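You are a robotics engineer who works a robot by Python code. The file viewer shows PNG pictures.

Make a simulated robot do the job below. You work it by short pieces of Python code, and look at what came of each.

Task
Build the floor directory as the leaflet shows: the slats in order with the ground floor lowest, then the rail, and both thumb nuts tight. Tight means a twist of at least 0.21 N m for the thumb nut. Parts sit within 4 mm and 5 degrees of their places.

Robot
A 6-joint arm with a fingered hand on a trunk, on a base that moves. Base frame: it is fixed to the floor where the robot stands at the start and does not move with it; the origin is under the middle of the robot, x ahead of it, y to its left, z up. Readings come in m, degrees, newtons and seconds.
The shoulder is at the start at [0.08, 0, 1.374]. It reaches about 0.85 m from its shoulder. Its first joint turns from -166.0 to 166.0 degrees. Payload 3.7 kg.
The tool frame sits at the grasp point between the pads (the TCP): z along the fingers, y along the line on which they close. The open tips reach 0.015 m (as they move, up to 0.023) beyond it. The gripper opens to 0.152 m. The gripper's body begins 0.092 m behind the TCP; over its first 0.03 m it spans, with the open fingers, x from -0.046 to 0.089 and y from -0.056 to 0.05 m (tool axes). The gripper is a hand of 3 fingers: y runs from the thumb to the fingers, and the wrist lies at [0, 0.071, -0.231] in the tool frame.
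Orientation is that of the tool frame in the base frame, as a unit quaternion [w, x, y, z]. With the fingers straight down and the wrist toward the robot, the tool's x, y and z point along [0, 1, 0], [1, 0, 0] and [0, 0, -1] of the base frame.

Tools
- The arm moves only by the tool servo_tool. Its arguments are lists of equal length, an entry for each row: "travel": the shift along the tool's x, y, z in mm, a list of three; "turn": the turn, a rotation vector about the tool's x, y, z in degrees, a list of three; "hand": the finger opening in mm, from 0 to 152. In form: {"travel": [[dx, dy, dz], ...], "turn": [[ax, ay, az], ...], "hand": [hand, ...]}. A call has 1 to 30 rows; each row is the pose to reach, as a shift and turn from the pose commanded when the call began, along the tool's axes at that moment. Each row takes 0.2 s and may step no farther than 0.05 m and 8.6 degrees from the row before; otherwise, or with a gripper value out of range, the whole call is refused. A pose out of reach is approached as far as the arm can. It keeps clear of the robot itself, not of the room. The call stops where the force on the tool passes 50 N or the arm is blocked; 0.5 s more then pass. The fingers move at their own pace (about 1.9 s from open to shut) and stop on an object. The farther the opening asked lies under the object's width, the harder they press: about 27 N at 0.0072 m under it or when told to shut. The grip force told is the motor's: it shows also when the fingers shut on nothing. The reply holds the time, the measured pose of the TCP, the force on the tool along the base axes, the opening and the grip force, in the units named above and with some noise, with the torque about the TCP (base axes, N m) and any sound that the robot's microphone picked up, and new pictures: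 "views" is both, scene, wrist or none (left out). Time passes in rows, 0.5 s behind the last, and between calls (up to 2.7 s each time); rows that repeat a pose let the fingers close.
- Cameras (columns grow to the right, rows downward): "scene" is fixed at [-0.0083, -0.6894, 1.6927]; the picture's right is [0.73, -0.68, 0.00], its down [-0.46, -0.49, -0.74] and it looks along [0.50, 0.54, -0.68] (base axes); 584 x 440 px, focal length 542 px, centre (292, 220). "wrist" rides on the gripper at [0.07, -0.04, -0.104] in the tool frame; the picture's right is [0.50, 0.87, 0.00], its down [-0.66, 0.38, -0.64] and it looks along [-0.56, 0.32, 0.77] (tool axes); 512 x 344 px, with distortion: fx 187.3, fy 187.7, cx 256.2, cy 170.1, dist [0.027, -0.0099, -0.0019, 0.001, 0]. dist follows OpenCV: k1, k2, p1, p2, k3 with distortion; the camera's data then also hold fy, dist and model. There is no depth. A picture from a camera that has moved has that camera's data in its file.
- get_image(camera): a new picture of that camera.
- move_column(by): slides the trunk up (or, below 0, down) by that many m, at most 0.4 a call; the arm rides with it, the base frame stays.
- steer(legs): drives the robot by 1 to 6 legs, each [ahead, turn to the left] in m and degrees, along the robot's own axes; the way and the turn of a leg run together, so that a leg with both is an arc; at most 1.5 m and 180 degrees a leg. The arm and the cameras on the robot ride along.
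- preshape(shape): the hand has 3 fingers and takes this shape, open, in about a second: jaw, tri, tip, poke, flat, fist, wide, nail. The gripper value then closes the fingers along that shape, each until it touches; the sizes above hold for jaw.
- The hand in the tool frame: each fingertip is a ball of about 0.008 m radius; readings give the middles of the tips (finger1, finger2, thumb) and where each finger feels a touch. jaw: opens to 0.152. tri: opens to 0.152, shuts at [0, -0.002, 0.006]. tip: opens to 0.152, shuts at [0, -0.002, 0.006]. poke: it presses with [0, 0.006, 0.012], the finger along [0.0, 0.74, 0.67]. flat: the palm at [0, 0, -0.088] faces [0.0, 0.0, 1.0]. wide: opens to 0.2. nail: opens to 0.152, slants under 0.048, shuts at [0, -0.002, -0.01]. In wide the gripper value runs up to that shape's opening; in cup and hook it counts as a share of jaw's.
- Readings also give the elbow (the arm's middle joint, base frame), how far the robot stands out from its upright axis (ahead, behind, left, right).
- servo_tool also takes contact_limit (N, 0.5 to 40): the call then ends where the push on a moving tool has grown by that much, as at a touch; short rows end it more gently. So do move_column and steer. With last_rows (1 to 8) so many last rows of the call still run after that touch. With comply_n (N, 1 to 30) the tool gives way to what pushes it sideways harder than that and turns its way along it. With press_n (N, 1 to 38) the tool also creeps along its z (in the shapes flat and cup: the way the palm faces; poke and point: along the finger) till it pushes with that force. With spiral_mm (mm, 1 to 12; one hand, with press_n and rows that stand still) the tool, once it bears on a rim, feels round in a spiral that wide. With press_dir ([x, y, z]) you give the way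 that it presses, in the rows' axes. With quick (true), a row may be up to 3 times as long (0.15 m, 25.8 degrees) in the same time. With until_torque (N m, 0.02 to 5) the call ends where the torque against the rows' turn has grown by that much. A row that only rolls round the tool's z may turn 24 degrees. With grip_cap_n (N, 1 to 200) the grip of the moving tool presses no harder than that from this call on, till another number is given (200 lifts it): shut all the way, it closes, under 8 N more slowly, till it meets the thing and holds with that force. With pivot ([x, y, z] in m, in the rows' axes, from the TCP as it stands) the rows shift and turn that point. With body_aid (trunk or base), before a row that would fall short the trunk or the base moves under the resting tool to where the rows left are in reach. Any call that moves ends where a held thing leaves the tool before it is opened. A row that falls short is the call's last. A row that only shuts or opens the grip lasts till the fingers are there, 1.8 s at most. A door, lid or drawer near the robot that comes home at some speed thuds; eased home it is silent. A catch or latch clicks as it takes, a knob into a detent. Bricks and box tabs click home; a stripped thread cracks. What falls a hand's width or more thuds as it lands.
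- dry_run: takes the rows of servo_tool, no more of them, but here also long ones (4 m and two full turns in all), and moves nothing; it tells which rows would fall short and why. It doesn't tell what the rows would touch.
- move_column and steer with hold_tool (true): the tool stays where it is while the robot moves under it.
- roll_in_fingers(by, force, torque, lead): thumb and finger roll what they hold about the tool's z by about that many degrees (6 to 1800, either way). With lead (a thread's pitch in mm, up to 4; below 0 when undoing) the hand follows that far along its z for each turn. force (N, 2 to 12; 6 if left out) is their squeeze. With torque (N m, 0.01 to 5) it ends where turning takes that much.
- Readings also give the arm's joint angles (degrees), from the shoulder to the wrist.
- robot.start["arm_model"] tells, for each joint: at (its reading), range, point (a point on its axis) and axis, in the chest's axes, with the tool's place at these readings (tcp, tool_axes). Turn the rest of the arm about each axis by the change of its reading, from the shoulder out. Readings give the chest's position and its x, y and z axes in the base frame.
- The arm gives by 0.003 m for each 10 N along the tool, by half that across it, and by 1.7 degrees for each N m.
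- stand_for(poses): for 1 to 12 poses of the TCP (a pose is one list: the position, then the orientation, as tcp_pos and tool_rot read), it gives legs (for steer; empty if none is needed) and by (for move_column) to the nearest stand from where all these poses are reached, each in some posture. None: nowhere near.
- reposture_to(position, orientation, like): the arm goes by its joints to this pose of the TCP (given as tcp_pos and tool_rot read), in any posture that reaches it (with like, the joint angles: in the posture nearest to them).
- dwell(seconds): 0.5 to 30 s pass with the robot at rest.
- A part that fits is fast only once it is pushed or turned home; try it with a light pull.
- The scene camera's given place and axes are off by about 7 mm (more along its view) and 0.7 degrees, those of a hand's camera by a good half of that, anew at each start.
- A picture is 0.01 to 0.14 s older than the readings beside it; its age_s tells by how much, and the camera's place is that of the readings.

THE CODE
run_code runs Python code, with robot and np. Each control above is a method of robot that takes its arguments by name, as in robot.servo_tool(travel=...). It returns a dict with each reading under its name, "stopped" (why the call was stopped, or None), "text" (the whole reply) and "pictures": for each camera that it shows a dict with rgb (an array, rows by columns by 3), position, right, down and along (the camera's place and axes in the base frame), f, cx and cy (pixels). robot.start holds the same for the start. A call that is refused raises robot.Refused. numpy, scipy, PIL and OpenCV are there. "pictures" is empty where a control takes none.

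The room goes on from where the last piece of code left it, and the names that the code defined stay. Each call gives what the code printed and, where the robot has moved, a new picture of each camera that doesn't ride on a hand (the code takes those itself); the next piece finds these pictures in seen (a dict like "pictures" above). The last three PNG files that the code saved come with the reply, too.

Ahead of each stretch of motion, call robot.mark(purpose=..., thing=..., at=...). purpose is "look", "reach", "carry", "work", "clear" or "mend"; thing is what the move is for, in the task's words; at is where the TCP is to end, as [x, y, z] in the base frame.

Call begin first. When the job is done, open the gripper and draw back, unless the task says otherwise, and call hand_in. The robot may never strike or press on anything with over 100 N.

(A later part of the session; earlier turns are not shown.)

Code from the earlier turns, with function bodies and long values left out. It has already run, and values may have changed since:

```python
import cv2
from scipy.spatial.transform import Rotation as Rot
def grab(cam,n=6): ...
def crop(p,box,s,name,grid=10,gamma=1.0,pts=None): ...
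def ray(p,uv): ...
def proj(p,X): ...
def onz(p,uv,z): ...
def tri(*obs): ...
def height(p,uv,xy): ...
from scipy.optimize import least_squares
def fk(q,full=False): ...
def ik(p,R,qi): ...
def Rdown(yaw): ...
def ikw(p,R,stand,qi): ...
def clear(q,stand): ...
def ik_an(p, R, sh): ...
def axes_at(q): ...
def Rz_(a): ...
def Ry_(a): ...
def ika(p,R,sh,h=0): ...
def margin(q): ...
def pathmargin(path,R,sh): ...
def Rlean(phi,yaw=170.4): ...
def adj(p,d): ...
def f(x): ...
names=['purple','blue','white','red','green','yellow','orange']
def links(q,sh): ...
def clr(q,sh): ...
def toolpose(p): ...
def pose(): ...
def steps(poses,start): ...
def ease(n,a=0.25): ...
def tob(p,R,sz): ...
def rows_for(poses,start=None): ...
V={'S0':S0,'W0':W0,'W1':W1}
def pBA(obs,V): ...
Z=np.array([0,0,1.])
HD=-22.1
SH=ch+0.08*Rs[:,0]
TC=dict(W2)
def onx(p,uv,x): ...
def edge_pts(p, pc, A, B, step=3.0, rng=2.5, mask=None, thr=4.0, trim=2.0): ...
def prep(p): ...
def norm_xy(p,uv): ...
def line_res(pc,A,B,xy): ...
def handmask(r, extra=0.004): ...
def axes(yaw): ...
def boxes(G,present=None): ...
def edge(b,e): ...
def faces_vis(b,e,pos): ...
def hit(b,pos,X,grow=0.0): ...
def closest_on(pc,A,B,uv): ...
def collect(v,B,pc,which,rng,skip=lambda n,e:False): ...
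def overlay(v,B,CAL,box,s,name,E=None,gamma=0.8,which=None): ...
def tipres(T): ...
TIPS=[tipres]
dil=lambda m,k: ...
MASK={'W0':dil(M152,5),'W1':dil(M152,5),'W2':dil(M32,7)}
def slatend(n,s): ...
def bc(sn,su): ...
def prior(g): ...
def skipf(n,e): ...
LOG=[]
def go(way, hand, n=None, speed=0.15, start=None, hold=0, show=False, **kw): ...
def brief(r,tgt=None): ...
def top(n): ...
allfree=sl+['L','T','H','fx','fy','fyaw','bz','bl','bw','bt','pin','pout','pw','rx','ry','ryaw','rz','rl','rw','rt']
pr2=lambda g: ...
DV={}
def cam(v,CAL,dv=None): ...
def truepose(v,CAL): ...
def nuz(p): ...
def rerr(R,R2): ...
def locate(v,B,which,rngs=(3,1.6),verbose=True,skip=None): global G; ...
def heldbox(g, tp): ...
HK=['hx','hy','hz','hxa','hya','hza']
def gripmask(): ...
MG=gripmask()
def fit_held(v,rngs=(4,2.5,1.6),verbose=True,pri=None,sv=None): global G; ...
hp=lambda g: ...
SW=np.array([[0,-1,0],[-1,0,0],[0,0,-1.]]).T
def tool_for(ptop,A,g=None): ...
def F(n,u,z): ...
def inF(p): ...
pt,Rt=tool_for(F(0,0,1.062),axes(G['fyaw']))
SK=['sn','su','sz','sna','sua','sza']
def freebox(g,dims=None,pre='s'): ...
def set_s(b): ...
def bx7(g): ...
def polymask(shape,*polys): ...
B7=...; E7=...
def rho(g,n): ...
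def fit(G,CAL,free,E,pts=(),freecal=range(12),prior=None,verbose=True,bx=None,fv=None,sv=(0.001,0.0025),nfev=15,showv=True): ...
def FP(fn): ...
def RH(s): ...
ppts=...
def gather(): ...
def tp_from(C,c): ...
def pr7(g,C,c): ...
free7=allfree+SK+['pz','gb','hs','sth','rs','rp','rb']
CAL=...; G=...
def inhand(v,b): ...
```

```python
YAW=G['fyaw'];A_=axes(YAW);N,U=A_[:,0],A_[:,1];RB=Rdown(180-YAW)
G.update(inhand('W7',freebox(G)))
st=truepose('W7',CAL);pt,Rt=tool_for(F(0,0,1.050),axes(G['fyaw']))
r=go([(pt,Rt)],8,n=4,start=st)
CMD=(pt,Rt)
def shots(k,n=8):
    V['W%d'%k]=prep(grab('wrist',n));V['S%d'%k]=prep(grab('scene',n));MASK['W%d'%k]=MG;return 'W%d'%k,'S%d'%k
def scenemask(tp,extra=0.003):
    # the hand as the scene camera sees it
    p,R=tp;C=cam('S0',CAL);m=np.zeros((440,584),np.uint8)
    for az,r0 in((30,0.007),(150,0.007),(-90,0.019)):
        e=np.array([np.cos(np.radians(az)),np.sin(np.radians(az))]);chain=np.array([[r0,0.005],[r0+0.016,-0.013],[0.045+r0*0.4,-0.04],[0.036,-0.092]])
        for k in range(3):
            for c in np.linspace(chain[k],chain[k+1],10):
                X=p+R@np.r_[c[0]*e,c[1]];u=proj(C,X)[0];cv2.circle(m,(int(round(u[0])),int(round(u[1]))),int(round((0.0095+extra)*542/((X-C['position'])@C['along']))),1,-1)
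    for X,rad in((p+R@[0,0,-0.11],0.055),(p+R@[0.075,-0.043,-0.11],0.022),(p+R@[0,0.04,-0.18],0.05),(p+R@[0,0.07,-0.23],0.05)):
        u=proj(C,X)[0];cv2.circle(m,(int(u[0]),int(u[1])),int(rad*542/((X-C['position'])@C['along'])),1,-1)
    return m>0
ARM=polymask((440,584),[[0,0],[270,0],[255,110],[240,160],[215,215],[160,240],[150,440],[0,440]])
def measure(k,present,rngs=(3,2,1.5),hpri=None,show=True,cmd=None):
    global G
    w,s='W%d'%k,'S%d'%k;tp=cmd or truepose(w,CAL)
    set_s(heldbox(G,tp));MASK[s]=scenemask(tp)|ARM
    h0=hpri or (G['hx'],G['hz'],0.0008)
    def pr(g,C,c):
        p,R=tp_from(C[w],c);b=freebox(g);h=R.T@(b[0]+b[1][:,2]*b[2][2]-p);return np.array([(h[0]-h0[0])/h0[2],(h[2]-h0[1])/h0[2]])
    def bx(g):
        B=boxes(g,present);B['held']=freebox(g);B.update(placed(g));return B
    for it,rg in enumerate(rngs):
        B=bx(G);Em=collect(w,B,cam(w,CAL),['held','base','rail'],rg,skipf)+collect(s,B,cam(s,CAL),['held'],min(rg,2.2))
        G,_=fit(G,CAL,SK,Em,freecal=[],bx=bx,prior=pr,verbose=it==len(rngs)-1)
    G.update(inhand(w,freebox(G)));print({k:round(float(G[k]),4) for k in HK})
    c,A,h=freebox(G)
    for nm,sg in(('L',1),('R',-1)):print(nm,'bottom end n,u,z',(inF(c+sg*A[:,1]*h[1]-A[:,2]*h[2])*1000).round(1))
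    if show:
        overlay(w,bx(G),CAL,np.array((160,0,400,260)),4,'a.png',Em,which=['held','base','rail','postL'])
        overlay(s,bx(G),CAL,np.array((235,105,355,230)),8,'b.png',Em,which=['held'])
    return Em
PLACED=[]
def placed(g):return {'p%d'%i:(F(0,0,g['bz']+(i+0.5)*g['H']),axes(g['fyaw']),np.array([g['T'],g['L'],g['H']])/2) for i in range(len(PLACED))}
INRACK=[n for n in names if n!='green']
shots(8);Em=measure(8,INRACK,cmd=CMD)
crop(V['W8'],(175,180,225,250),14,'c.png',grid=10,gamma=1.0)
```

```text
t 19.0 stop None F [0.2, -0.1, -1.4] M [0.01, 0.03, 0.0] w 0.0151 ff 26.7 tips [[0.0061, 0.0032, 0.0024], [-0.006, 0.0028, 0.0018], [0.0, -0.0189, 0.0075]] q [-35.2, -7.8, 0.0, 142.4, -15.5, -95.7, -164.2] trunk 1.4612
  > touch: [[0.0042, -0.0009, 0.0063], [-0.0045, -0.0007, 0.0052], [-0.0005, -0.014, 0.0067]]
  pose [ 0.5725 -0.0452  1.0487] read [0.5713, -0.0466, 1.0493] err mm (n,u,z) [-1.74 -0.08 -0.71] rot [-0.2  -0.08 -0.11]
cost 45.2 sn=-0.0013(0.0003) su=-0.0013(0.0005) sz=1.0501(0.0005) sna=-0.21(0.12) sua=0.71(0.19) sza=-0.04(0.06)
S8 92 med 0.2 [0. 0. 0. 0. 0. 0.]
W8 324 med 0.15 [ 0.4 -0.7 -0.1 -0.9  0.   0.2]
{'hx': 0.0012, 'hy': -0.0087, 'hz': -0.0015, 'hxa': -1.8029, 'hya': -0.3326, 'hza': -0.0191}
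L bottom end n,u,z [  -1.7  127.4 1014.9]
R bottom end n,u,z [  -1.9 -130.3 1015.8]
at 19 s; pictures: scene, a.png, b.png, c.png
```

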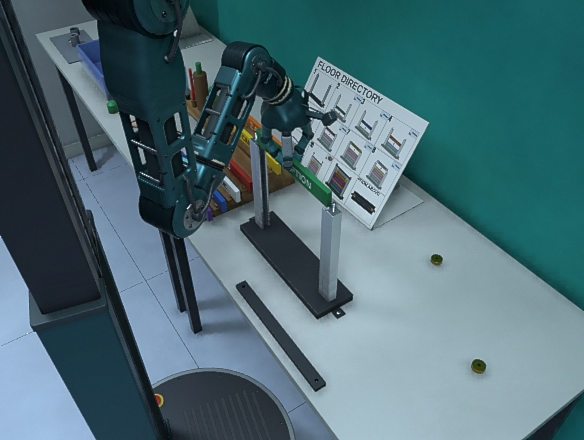

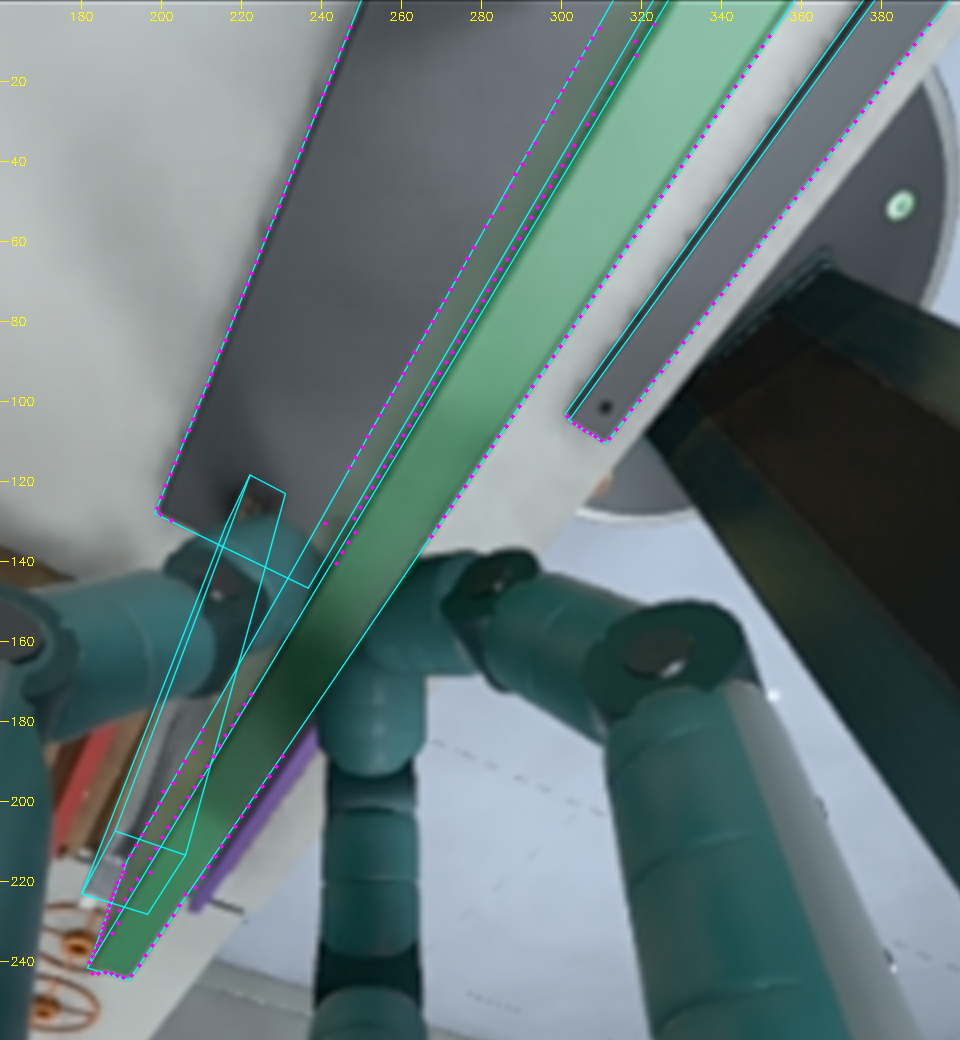

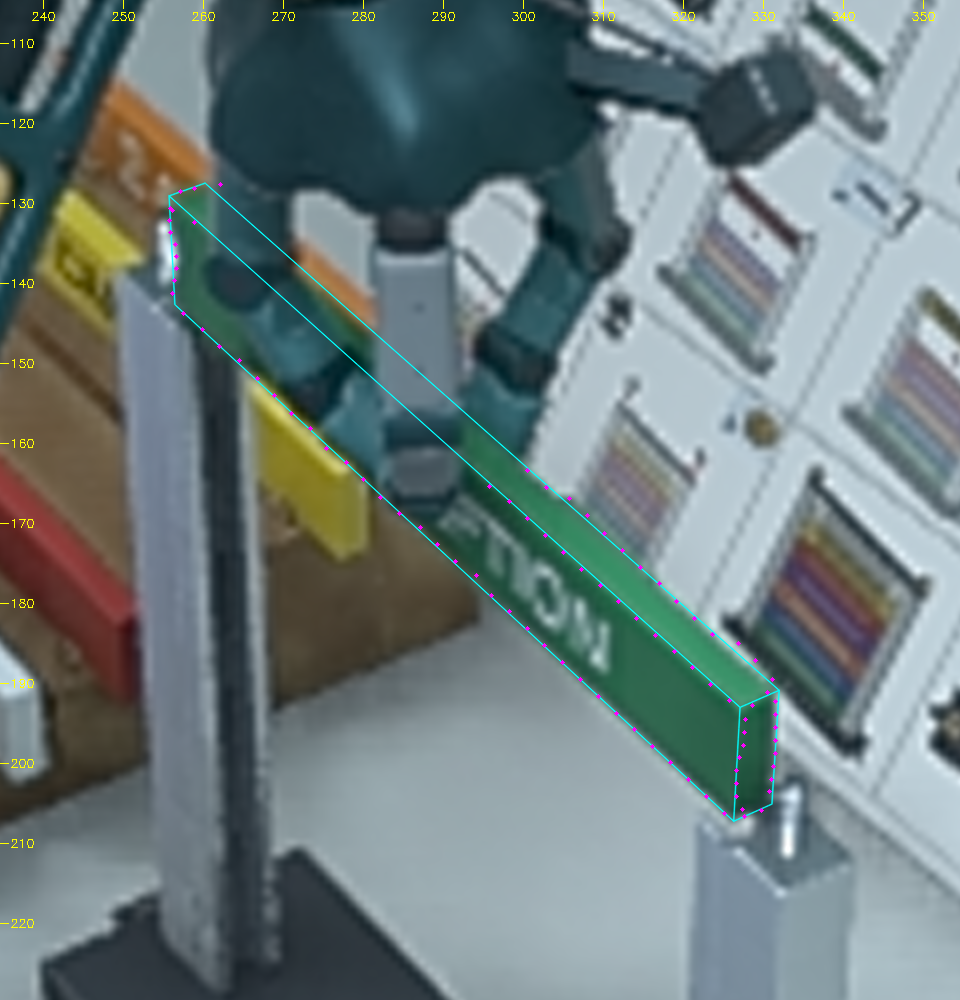

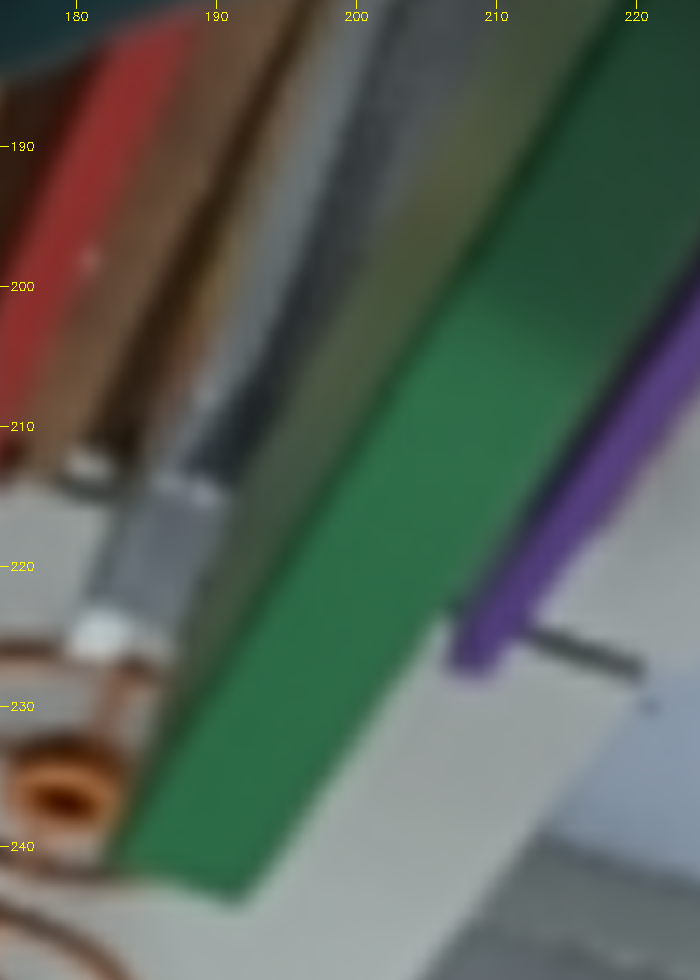

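```python
st=truepose('W8',CAL)
def shifted(tp,dn,du,dz,rot=(0,0,0),about=None):
    p,R=tp;A=axes(G['fyaw']);Q=Rot.from_rotvec(A@np.radians(rot)).as_matrix();c=p if about is None else about
    return c+Q@(p-c)+A@[dn,du,dz],Q@R
a=shifted(st,0.0013,0.0012,-0.002,(0.15,-0.4,0));b=shifted(a,0,0,-0.028)
r=go([a,b],8,n=8,start=st,contact_limit=5)
CMD=b
shots(9)
crop(V['W9'],(160,170,240,275),9,'a.png',grid=10,gamma=0.8);crop(V['S9'],(235,115,355,240),8,'b.png',gamma=0.8)
```

```text
t 21.1 stop None F [-0.1, -1.2, -0.8] M [0.05, 0.01, -0.02] w 0.0153 ff 26.7 tips [[0.0061, 0.0032, 0.0024], [-0.006, 0.0028, 0.0018], [0.0, -0.0189, 0.0075]] q [-35.7, -11.1, 0.0, 137.5, -15.8, -87.5, -161.5] trunk 1.4612
  > touch: [[0.0033, -0.0013, 0.0059], [-0.0044, -0.001, 0.0056], [0.0006, -0.0137, 0.007]]
  pose [ 0.5752 -0.0432  1.0185] read [0.5739, -0.0433, 1.0192] err mm (n,u,z) [1.11 1.91 0.09] rot [-0.1  -0.14 -0.15]
at 21 s; pictures: scene, a.png, b.png
```

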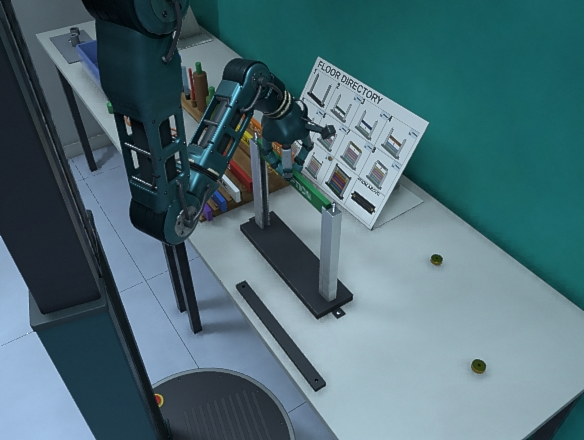

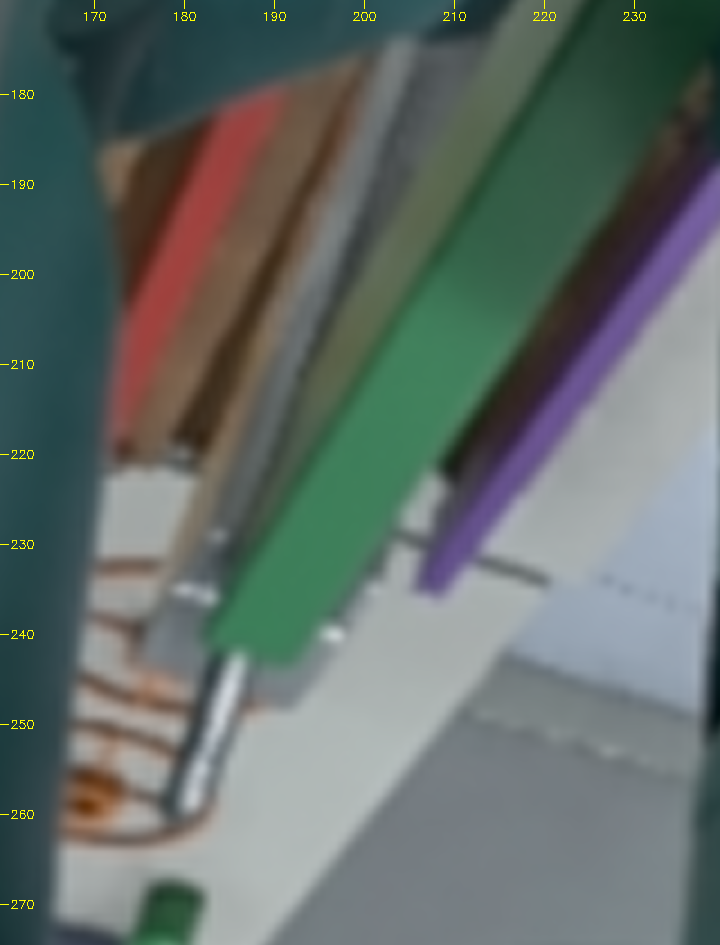

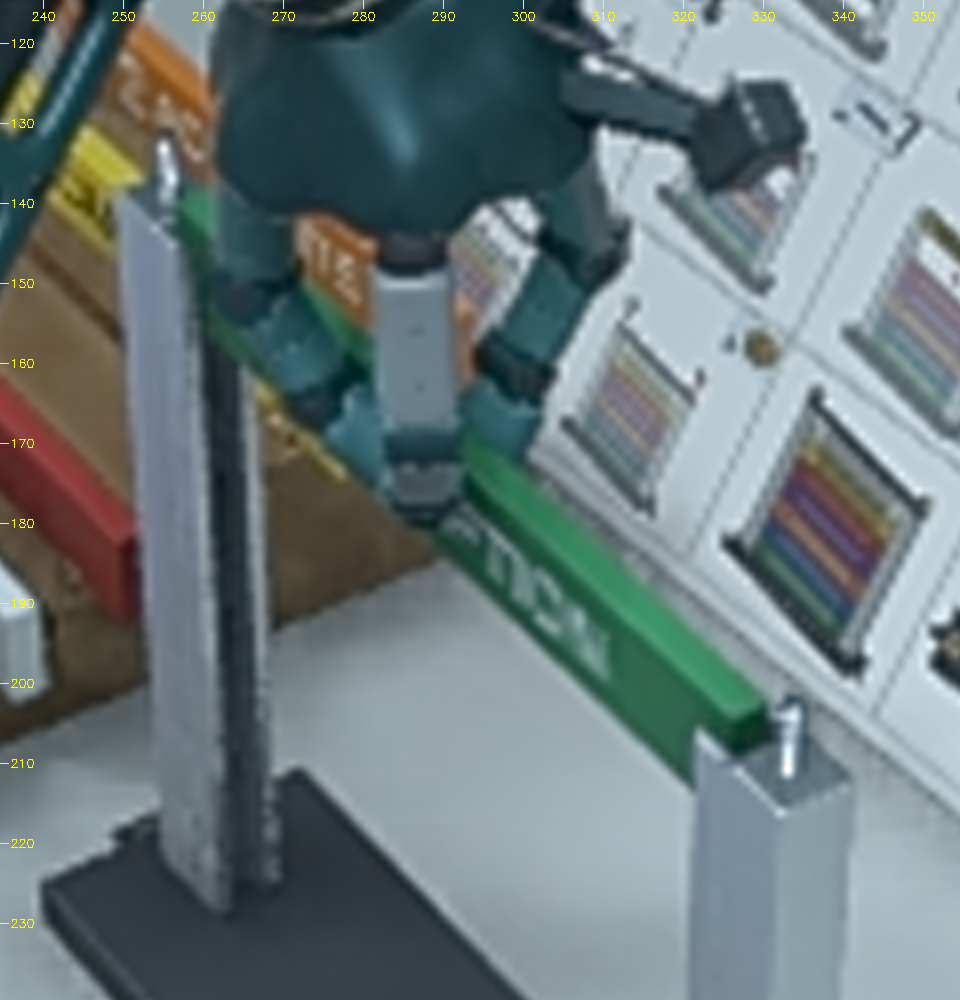

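```python
b=shifted(CMD,0,0,-0.220)
r=go([b],8,speed=0.09,start=CMD,hold=0);CMD=b
if r['stopped'] is None and np.linalg.norm(r['ft_force'])<8:
    b=shifted(CMD,0,0,-0.012)
    r=go([b],8,n=8,start=CMD,contact_limit=3)
shots(10)
crop(V['W10'],(100,0,400,280),4,'a.png',grid=20,gamma=0.8);crop(V['S10'],(225,130,365,330),5,'b.png',gamma=0.7)
```

```text
t 24.3 stop None F [-0.1, 0.7, -0.5] M [-0.01, -0.01, 0.03] w 0.0154 ff 27.3 tips [[0.0061, 0.0032, 0.0024], [-0.006, 0.0028, 0.0018], [0.0, -0.0189, 0.0075]] q [-35.4, -13.8, 0.0, 90.5, -24.5, -40.3, -143.3] trunk 1.4612
  > touch: [[0.003, 0.0004, 0.005], [-0.0027, -0.0004, 0.0048], [-0.0001, -0.0148, 0.0071]]
  pose [ 0.5739 -0.0438  0.7999] read [0.5735, -0.0451, 0.7986] err mm (n,u,z) [-0.07  1.07  1.43] rot [-0.04 -0.03  0.02]
t 26.1 stop stopped in row 6: the force on the tool changed by as much as was asked; the commanded pose now lies on the row's line, as far along as the tool got F [-0.1, -0.5, -0.1] M [0.03, 0.01, -0.01] w 0.0154 ff 27.3 tips [[0.0061, 0.0032, 0.0024], [-0.006, 0.0028, 0.0018], [0.0, -0.0189, 0.0075]] q [-35.4, -13.2, 0.0, 88.5, -25.3, -39.0, -142.4] trunk 1.4612
  > touch: [[0.0028, -0.0004, 0.0055], [-0.0029, 0.0001, 0.0044], [-0.0002, -0.015, 0.0067]]
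  > stopped in row 6: the force on the tool changed by as much as was asked; the commanded pose now lies on the row's line, as far along as the tool got
  pose [ 0.5767 -0.0448  0.793 ] read [0.5751, -0.0436, 0.7924] err mm (n,u,z) [2.85 0.55 6.55] rot [ 0.04 -0.14  0.05]
at 26 s; pictures: scene, a.png, b.png
```

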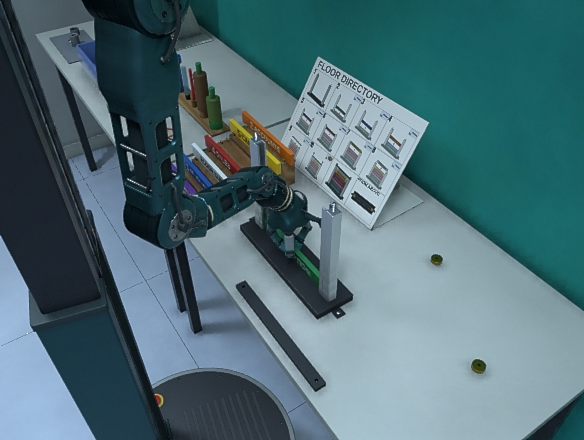

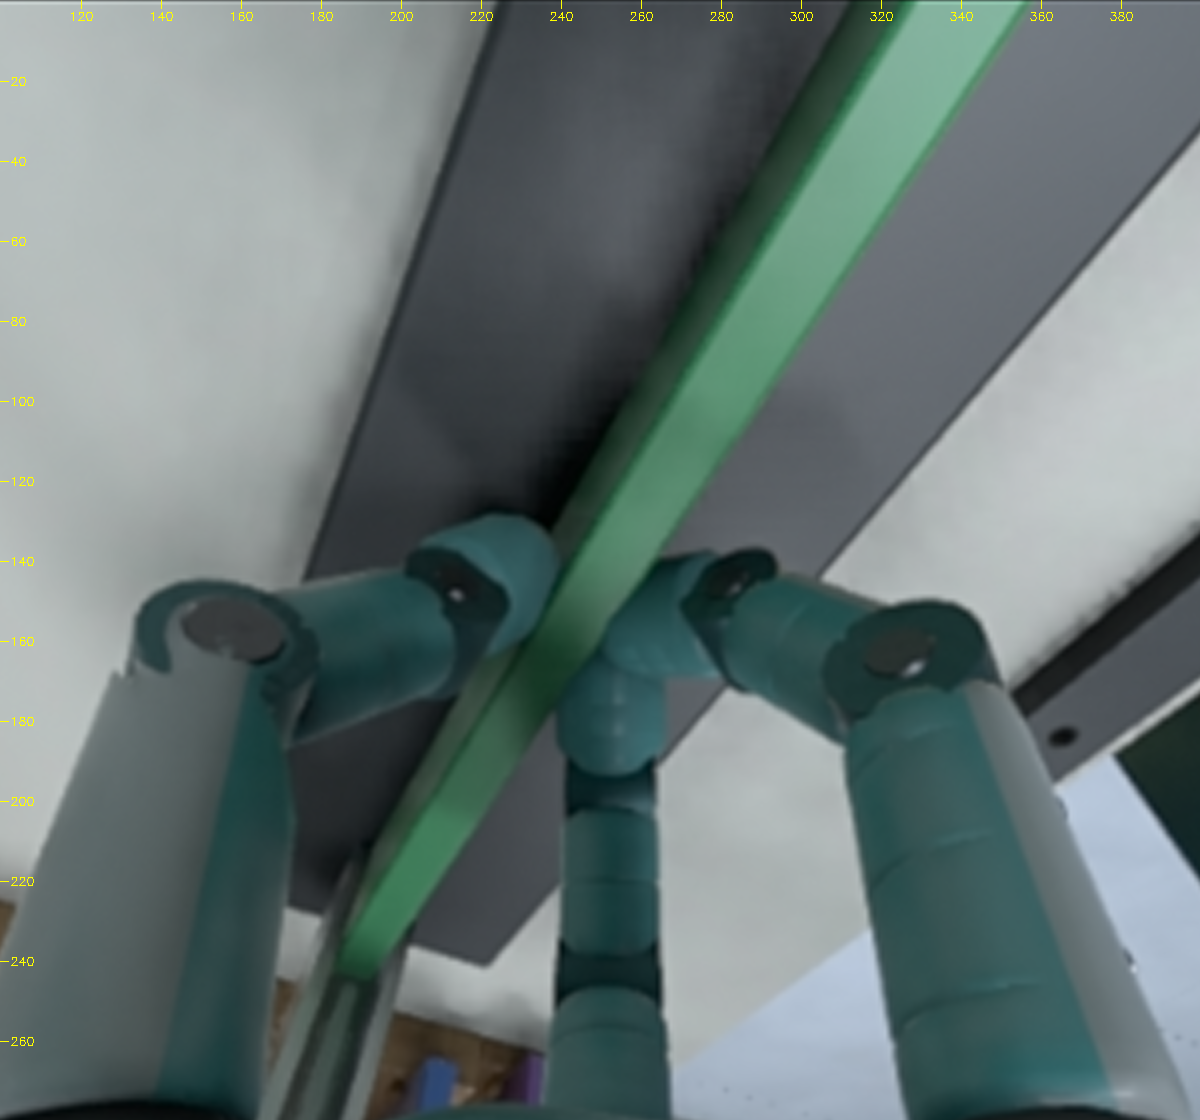

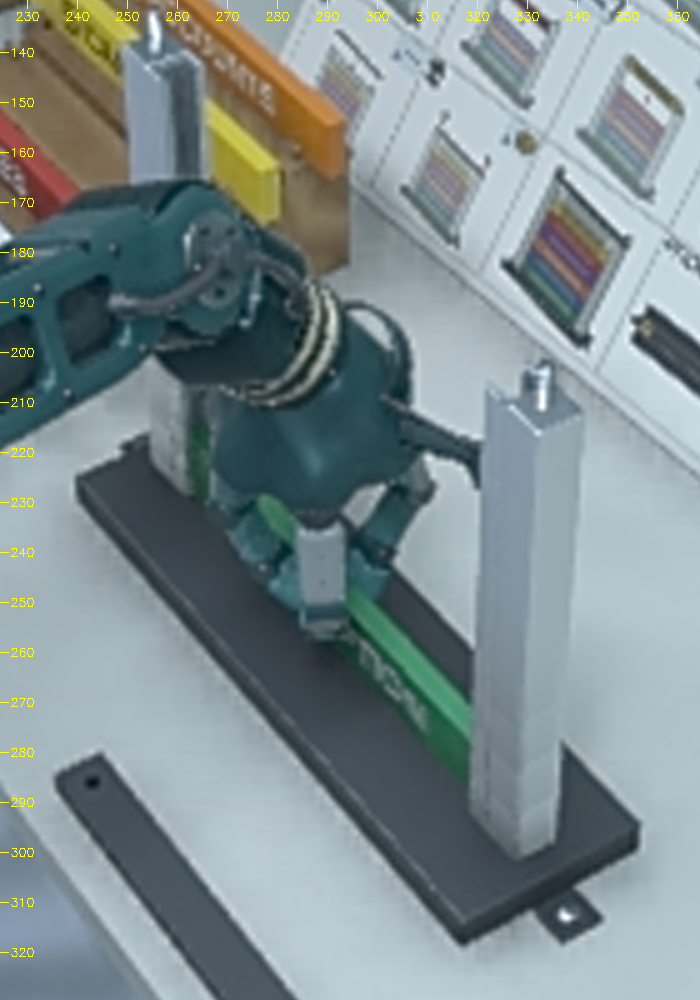

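```python
def handspheres(w):
    r0=w/2000+0.008;f=(r0-0.0247)/0.0596;S=[]
    dip=np.array([0.037,-0.0153])*(1-f)+f*np.array([0.081,-0.017]);pip=np.array([0.0565,-0.042])*(1-f)+f*np.array([0.07,-0.048])
    ch_=np.array([[r0,0.006],dip,pip,[0.038,-0.092]])
    for az in(30,150,-90):
        e=np.array([np.cos(np.radians(az)),np.sin(np.radians(az))])
        for k in range(3):
            for c in np.linspace(ch_[k],ch_[k+1],4):S.append(np.r_[c[0]*e,c[1],0.009+0.001*k])
    S+=[[0,0,-0.11,0.052],[0.075,-0.043,-0.108,0.02],[0,0.03,-0.17,0.04],[0,0.07,-0.23,0.045]]
    return np.array(S)
def boxdist(b,X):
    c,A,h=b;return np.linalg.norm(np.maximum(abs((X-c)@A)-h,0),axis=1)
def obstacles():
    A=axes(G['fyaw']);return [(F(0,s*0.137,0.895),A,np.array([0.011,0.018,0.1375])) for s in(1,-1)]
def check(poses,hand,sh,hd,held=None,obs=None):
    obs=obs or obstacles();dh=da=ds=9;m=99
    for (p,R),w in zip(poses,hand):
        S=handspheres(max(w,15));X=p+S[:,:3]@R.T
        dh=min(dh,min((boxdist(b,X)-S[:,3]).min() for b in obs))
        s=ika(p,R,sh,hd)
        if s is None:print('unreachable',p);continue
        q=s[0];m=min(m,margin(q));_,_,P=fk(q,True);P=(P-[0.08,0,0])@Rz_(np.radians(hd)).T+sh
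        X=np.concatenate([np.linspace(P[i],P[i+1],10) for i in range(1,4)]);da=min(da,min(boxdist(b,X).min() for b in obs))
    print('hand clearance %.3f, arm axis to posts %.3f, joint margin %.1f'%(dh,da,m))
def shz(z):return np.r_[SH[:2],z]
def trunk_for(p,R,q4=27):
    for z in np.arange(1.47,1.1,-0.005):
        s=ika(p,R,shz(z),HD)
        if s is not None and s[0][3]>q4:return round(z,3)
DEPTH={n:0.007 for n in names};DEPTH['blue']=0.0
def grip_pose(n):return top(n)-0.0078*N-DEPTH[n]*Z,RB
print({n:trunk_for(*grip_pose(n)) for n in names})
PLACED.append('green')
TZ=1.461;drop=TZ-trunk_for(*grip_pose('blue'))
st=shifted(CMD,0,0,-0.0062);p0=inF(st[0]);pb=inF(top('blue')-0.0078*N+Z*(0.028+drop));print(p0,pb,drop)
way=[(F(p0[0],0,0.96),RB),(F(-0.015,0.02,1.035),RB),(F(-0.035,0.13,1.068),RB),(F(-0.057,0.27,1.035),RB),(F(*pb),RB)]
poses,tr,tu,h=go(way,28,speed=0.22,start=st,show=True);check(poses,h,shz(TZ),HD);print(len(poses))
```

```text
{'purple': np.float64(1.42), 'blue': np.float64(1.425), 'white': np.float64(1.415), 'red': np.float64(1.405), 'green': np.float64(1.385), 'yellow': np.float64(1.36), 'orange': np.float64(1.325)}
[-0.0087  0.0011  0.7922] [-0.0653  0.3583  0.8628] 0.03600000000000003
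hand clearance 0.020, arm axis to posts 0.138, joint margin 6.3
17
at 26 s; pictures: none, as the robot has not moved
```

```python
def run(poses,hand,st,tgt=None,**kw):
    tr,tu=rows_for(poses,st);r=robot.servo_tool(travel=tr,turn=tu,hand=[float(x) for x in hand],**kw);LOG.append(r);brief(r,poses[-1]);return r
drop=0.05;pb=inF(top('blue')-0.0078*N+Z*(0.028+drop))
robot.mark(purpose='clear',thing='ground floor slat (green, G Reception)',at=F(p0[0],0,0.83).round(4).tolist())
up=(F(p0[0],p0[1],p0[2]+0.03),st[1])
r=run([st,(F(p0[0],p0[1],p0[2]+0.008),st[1]),up],[30,30,30],st)
shots(11);crop(V['W11'],(100,0,400,280),3,'a.png',grid=20,gamma=0.8);crop(V['S11'],(225,130,365,330),4,'b.png',gamma=0.7)
CMD=up
```

```text
t 28.0 stop None F [0.4, 0.1, 0.1] M [-0.03, -0.02, 0.02] w 0.0288 ff 0.0 tips [[0.0198, 0.0114, 0.0064], [-0.0198, 0.0113, 0.0063], [0.0005, -0.0231, 0.0064]] q [-35.5, -15.0, 0.0, 96.9, -22.4, -45.0, -146.2] trunk 1.4612
  pose [ 0.5748 -0.0438  0.8231] read [0.5735, -0.044, 0.8231] err mm (n,u,z) [0.83 1.23 0.89] rot [-0.14 -0.05  0.01]
at 28 s; pictures: scene, a.png, b.png
```

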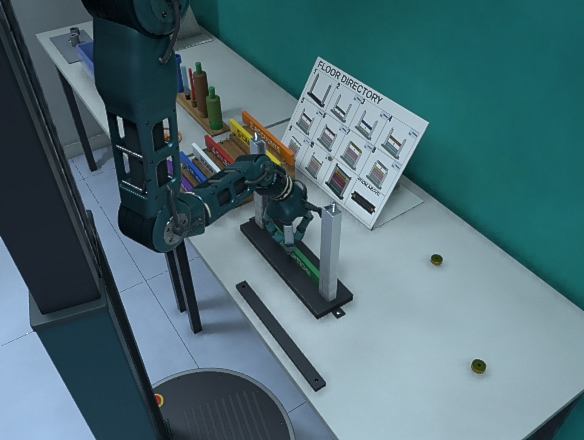

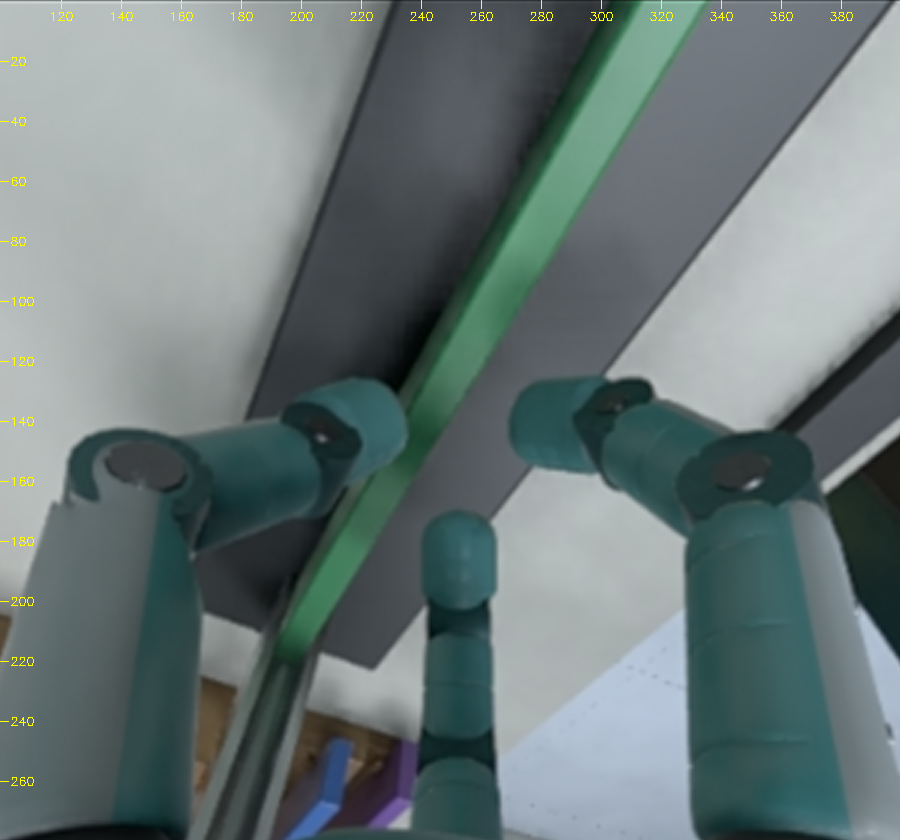

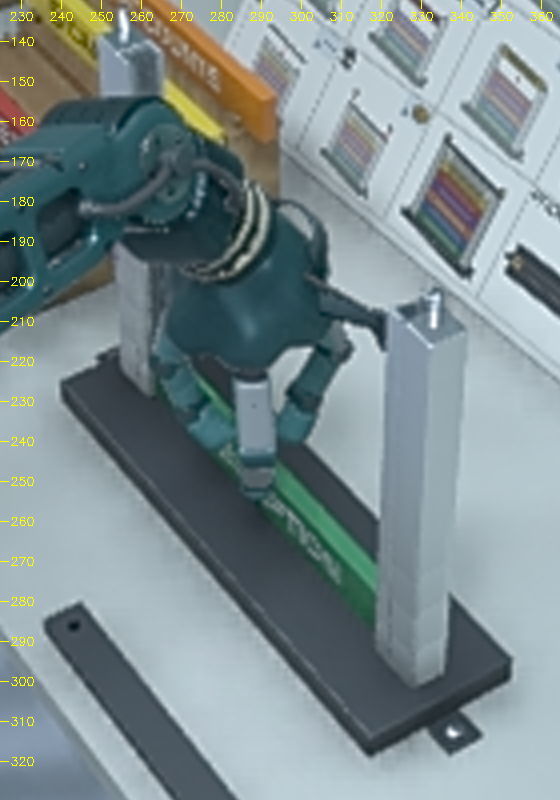

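```python
robot.mark(purpose='reach',thing='first floor slat (blue)',at=(top('blue')-0.007*N).round(4).tolist())
pb=inF(top('blue')-0.007*N+Z*(0.028+drop))
way=[(F(p0[0],0,0.96),RB),(F(-0.015,0.02,1.035),RB),(F(-0.035,0.13,1.068),RB),(F(-0.057,0.27,1.035),RB),(F(*pb),RB)]
r=go(way,[(0,30),(0.3,30),(0.31,26.5)],speed=0.22,start=CMD);CMD=way[-1]
r=robot.move_column(by=-drop);brief(r);CMD=shifted(CMD,0,0,-drop)
def look_rack(k,n,present):
    w='W%d'%k;V[w]=prep(grab('wrist',6));MASK[w]=dil(handmask(0.022,0.003),9)
    B=boxes(G,present);others=[m for m in present if m!='orange'] or present
    Ek=locate(w,B,others,rngs=(4,2.5,1.6))
    p,R=truepose(w,CAL);print('TCP from slat top',nuz(p-top(n)),rerr(R,RB),'given',nuz(toolpose(V[w])[0]-top(n)),'cmd',nuz(CMD[0]-top(n)))
    overlay(w,B,CAL,np.array((100,0,460,260)),3,'a.png',Ek,which=present);return p,R
st=look_rack(12,'blue',INRACK)
```

```text
Traceback (most recent call last):
  File "code40", line 4, in <module>
    r=go(way,[(0,30),(0.3,30),(0.31,26.5)],speed=0.22,start=CMD);CMD=way[-1]
  File "code23", line 18, in go
    r=robot.servo_tool(travel=tr,turn=tu,hand=h,**kw);LOG.append(r);brief(r,W[-1]);return r
Refused: row 5 steps farther than a row can; nothing moved
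at 28 s; pictures: scene
```

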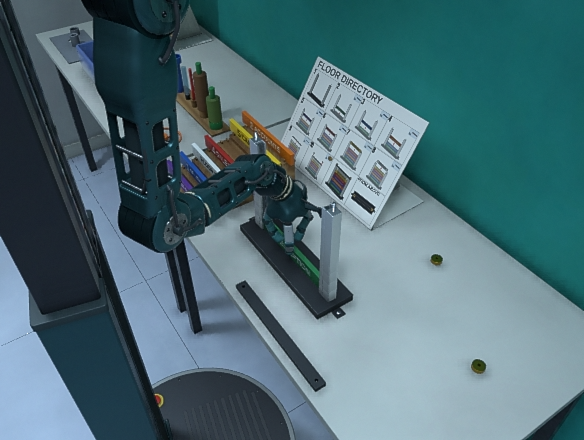

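```python
def plan(way,st,speed=0.17,nmax=30):
    poses=go(way,0,speed=speed,start=st,show=True)[0];n=len(poses)
    while True:
        d,a=steps(poses,st)
        if (d<0.048 and a<8.3) or n>=nmax:return poses
        n+=1;poses=go(way,0,n=n,start=st,show=True)[0]
poses=plan(way,CMD,0.2);print(len(poses))
r=run(poses,[30]*5+[26.5]*(len(poses)-5),CMD);CMD=way[-1]
r=robot.move_column(by=-drop);brief(r);CMD=shifted(CMD,0,0,-drop)
def look_rack(k,n,present):
    w='W%d'%k;V[w]=prep(grab('wrist',6));MASK[w]=dil(handmask(0.022,0.003),9)
    B=boxes(G,present);others=[m for m in present if m!='orange'] or present
    Ek=locate(w,B,others,rngs=(4,2.5,1.6))
    p,R=truepose(w,CAL);print('TCP from slat top',nuz(p-top(n)),rerr(R,RB),'given',nuz(toolpose(V[w])[0]-top(n)),'cmd',nuz(CMD[0]-top(n)))
    overlay(w,B,CAL,np.array((100,0,460,260)),3,'a.png',Ek,which=present);return p,R
st=look_rack(12,'blue',INRACK)
```

```text
20
t 32.4 stop None F [0.4, 0.8, 1.3] M [-0.02, 0.02, 0.01] w 0.0264 ff 0.1 tips [[0.019, 0.011, 0.0056], [-0.018, 0.0113, 0.0063], [-0.0003, -0.0222, 0.0063]] q [-84.9, 30.7, 0.0, 49.3, -40.5, -71.3, -96.7] trunk 1.4612
  pose [0.5844 0.3198 0.8761] read [0.5817, 0.3188, 0.8758] err mm (n,u,z) [ 3.66  3.76 -0.68] rot [ 0.09 -0.09 -0.19]
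t 33.5 stop None F [-0.2, -0.1, -1.2] M [-0.01, -0.01, 0.02] w 0.0264 ff 0.0 tips [[0.019, 0.011, 0.0056], [-0.018, 0.0113, 0.0063], [-0.0003, -0.0222, 0.0063]] q [-84.8, 30.8, 0.0, 48.5, -40.7, -70.7, -96.3] trunk 1.4144
  pose [0.5843 0.3178 0.8273] read [0.5824, 0.3175, 0.8262] 
cost 2095.9 
W12 122 med 1.84 [ 12.6  -9.1 -43.3  30.6  -0.4   7. ]
TCP from slat top [  4.85 -37.55  53.26] [-1.52 -0.76 -0.54] given [-3.05  1.84 28.45] cmd [-7. -0. 28.]
at 34 s; pictures: scene, a.png
```

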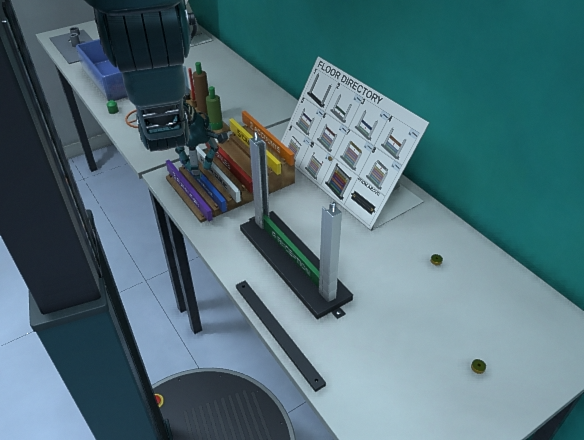

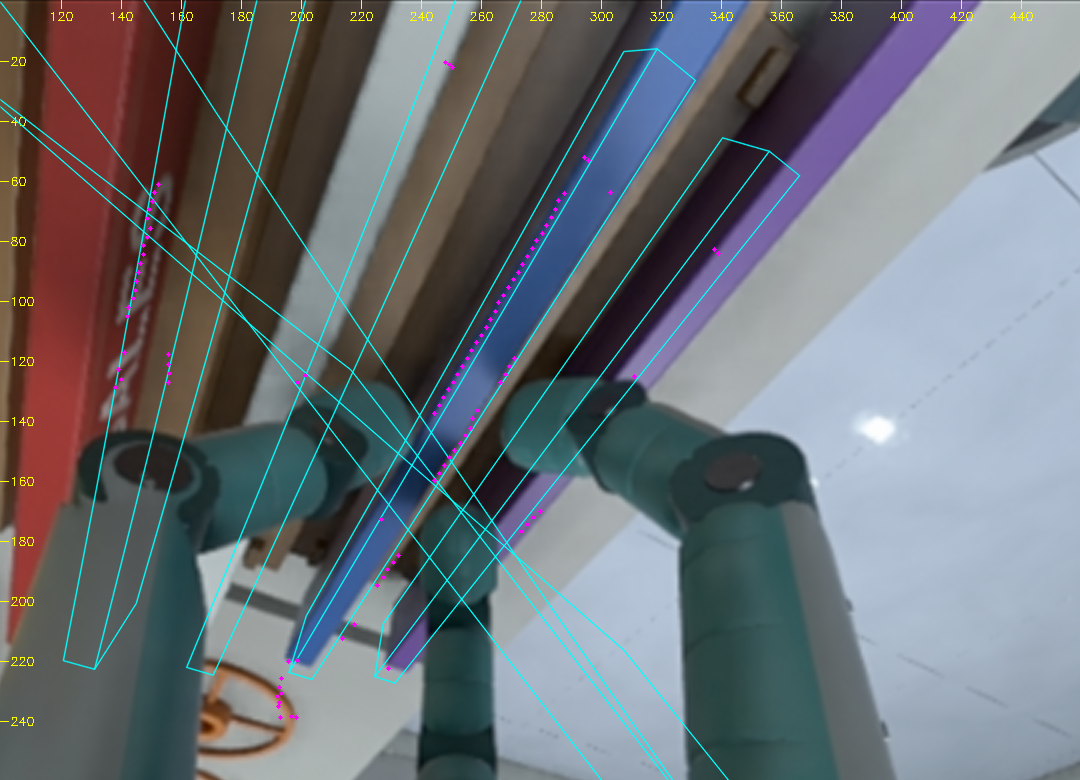

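```python
_proj=proj
def proj(p,X):
    uv=_proj(p,X)
    if 'dist' in p:
        D=np.atleast_2d(np.array(X,float))-np.array(p['position']);c=D@np.array(p['along'])/np.linalg.norm(D,axis=1)
        bad=c<0.45
        if bad.any():
            xy=np.stack([D@np.array(p['right']),D@np.array(p['down'])],1);uv[bad]=[256,170]+xy[bad]/np.linalg.norm(xy[bad],axis=1)[:,None]*420
    return uv
def look_rack(k,n,present,new=True):
    w='W%d'%k
    if new:V[w]=prep(grab('wrist',6))
    MASK[w]=dil(handmask(0.022,0.003),9);DV.pop(w,None)
    B=boxes(G,present)
    Ek=locate(w,B,present,rngs=(4,2.5,1.6))
    p,R=truepose(w,CAL);print('TCP from slat top',nuz(p-top(n)),rerr(R,RB),'given',nuz(toolpose(V[w])[0]-top(n)),rerr(toolpose(V[w])[1],RB),'cmd',nuz(CMD[0]-top(n)))
    overlay(w,{m:B[m] for m in present},CAL,np.array((100,0,460,260)),3,'a.png',Ek);return p,R
st=look_rack(12,'blue',INRACK,new=False)
```

```text
cost 18.7 
W12 438 med 0.19 [ 1.  -1.7 -0.7  0.  -1.6 -3.4]
TCP from slat top [-2.83 -0.11 27.88] [ 0.21 -0.27 -0.12] given [-3.05  1.84 28.45] [ 0.12 -0.1  -0.22] cmd [-7. -0. 28.]
at 34 s; pictures: a.png
```

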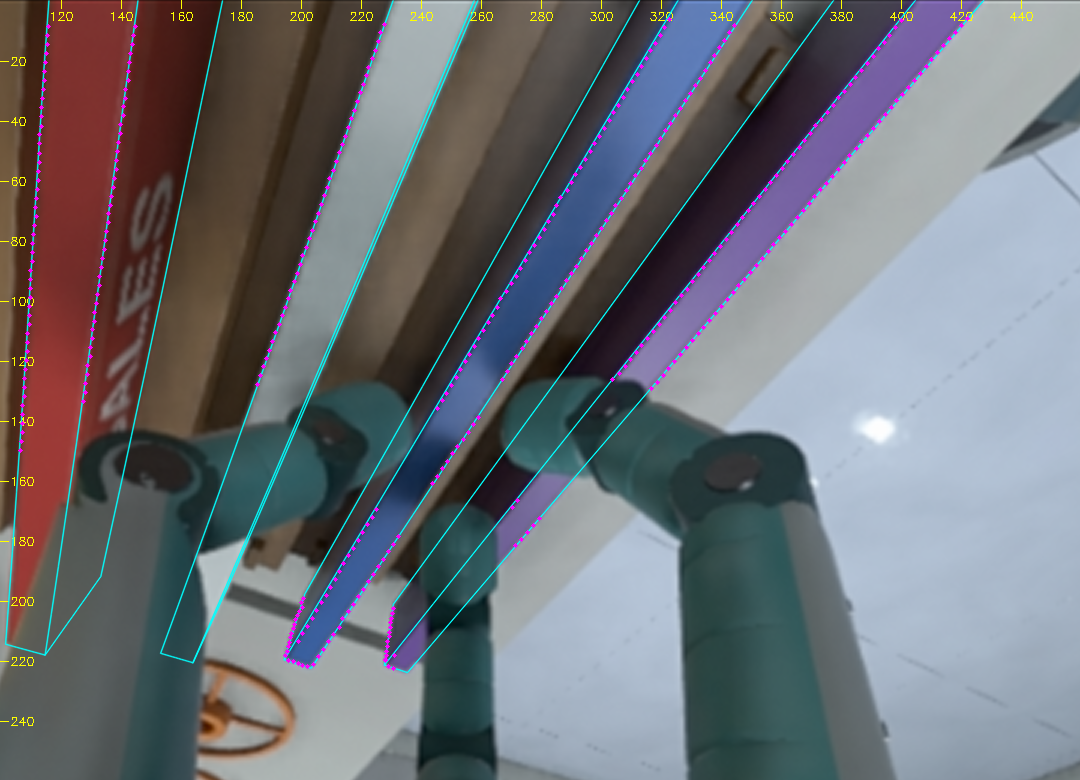

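```python
def pick(n,st,w,dn=-0.0076,depth=None):
    global CMD
    d=DEPTH[n] if depth is None else depth
    g=top(n)+dn*N-d*Z
    poses=go([(g+Z*(0.016+d),RB),(g,RB)],w,n=7,start=st,show=True)[0]
    r=run(poses+[poses[-1]]*2,[w]*7+[8,8],st,contact_limit=4);CMD=(g,RB);return r
r=pick('blue',st,26.5)
V['W13']=prep(grab('wrist',6));MASK['W13']=MG
B=boxes(G,INRACK);Ek=locate('W13',B,['white','red','purple'],rngs=(3,1.6));p,R=truepose('W13',CAL);print(nuz(p-top('blue')),rerr(R,RB))
overlay('W13',{m:B[m] for m in INRACK},CAL,np.array((120,40,400,260)),4,'a.png')
```

```text
t 36.4 stop None F [0.4, 1.2, 0.3] M [0.01, 0.01, 0.02] w 0.0134 ff 22.5 tips [[0.0073, 0.0041, 0.0024], [-0.0065, 0.0039, 0.003], [-0.0003, -0.0192, 0.0075]] q [-85.4, 34.6, 0.0, 35.2, -43.2, -64.3, -89.3] trunk 1.4116
  > mean force: [0.81, 0.03, 0.52]
  > touch: [[0.0059, -0.001, 0.0076], [-0.0054, -0.0006, 0.0063], [0.0003, -0.0139, 0.0067]]
  pose [0.5808 0.3185 0.7964] read [0.5789, 0.3179, 0.7958] err mm (n,u,z) [ 0.95  1.94 -2.4 ] rot [-0.33  0.19 -0.09]
cost 23.1 
W13 414 med 0.21 [ 2.1 -0.6 -1.5  2.1 -3.4 -2. ]
[-7.24 -0.28 -1.75] [-0.33 -0.06 -0.12]
at 36 s; pictures: scene, a.png
```

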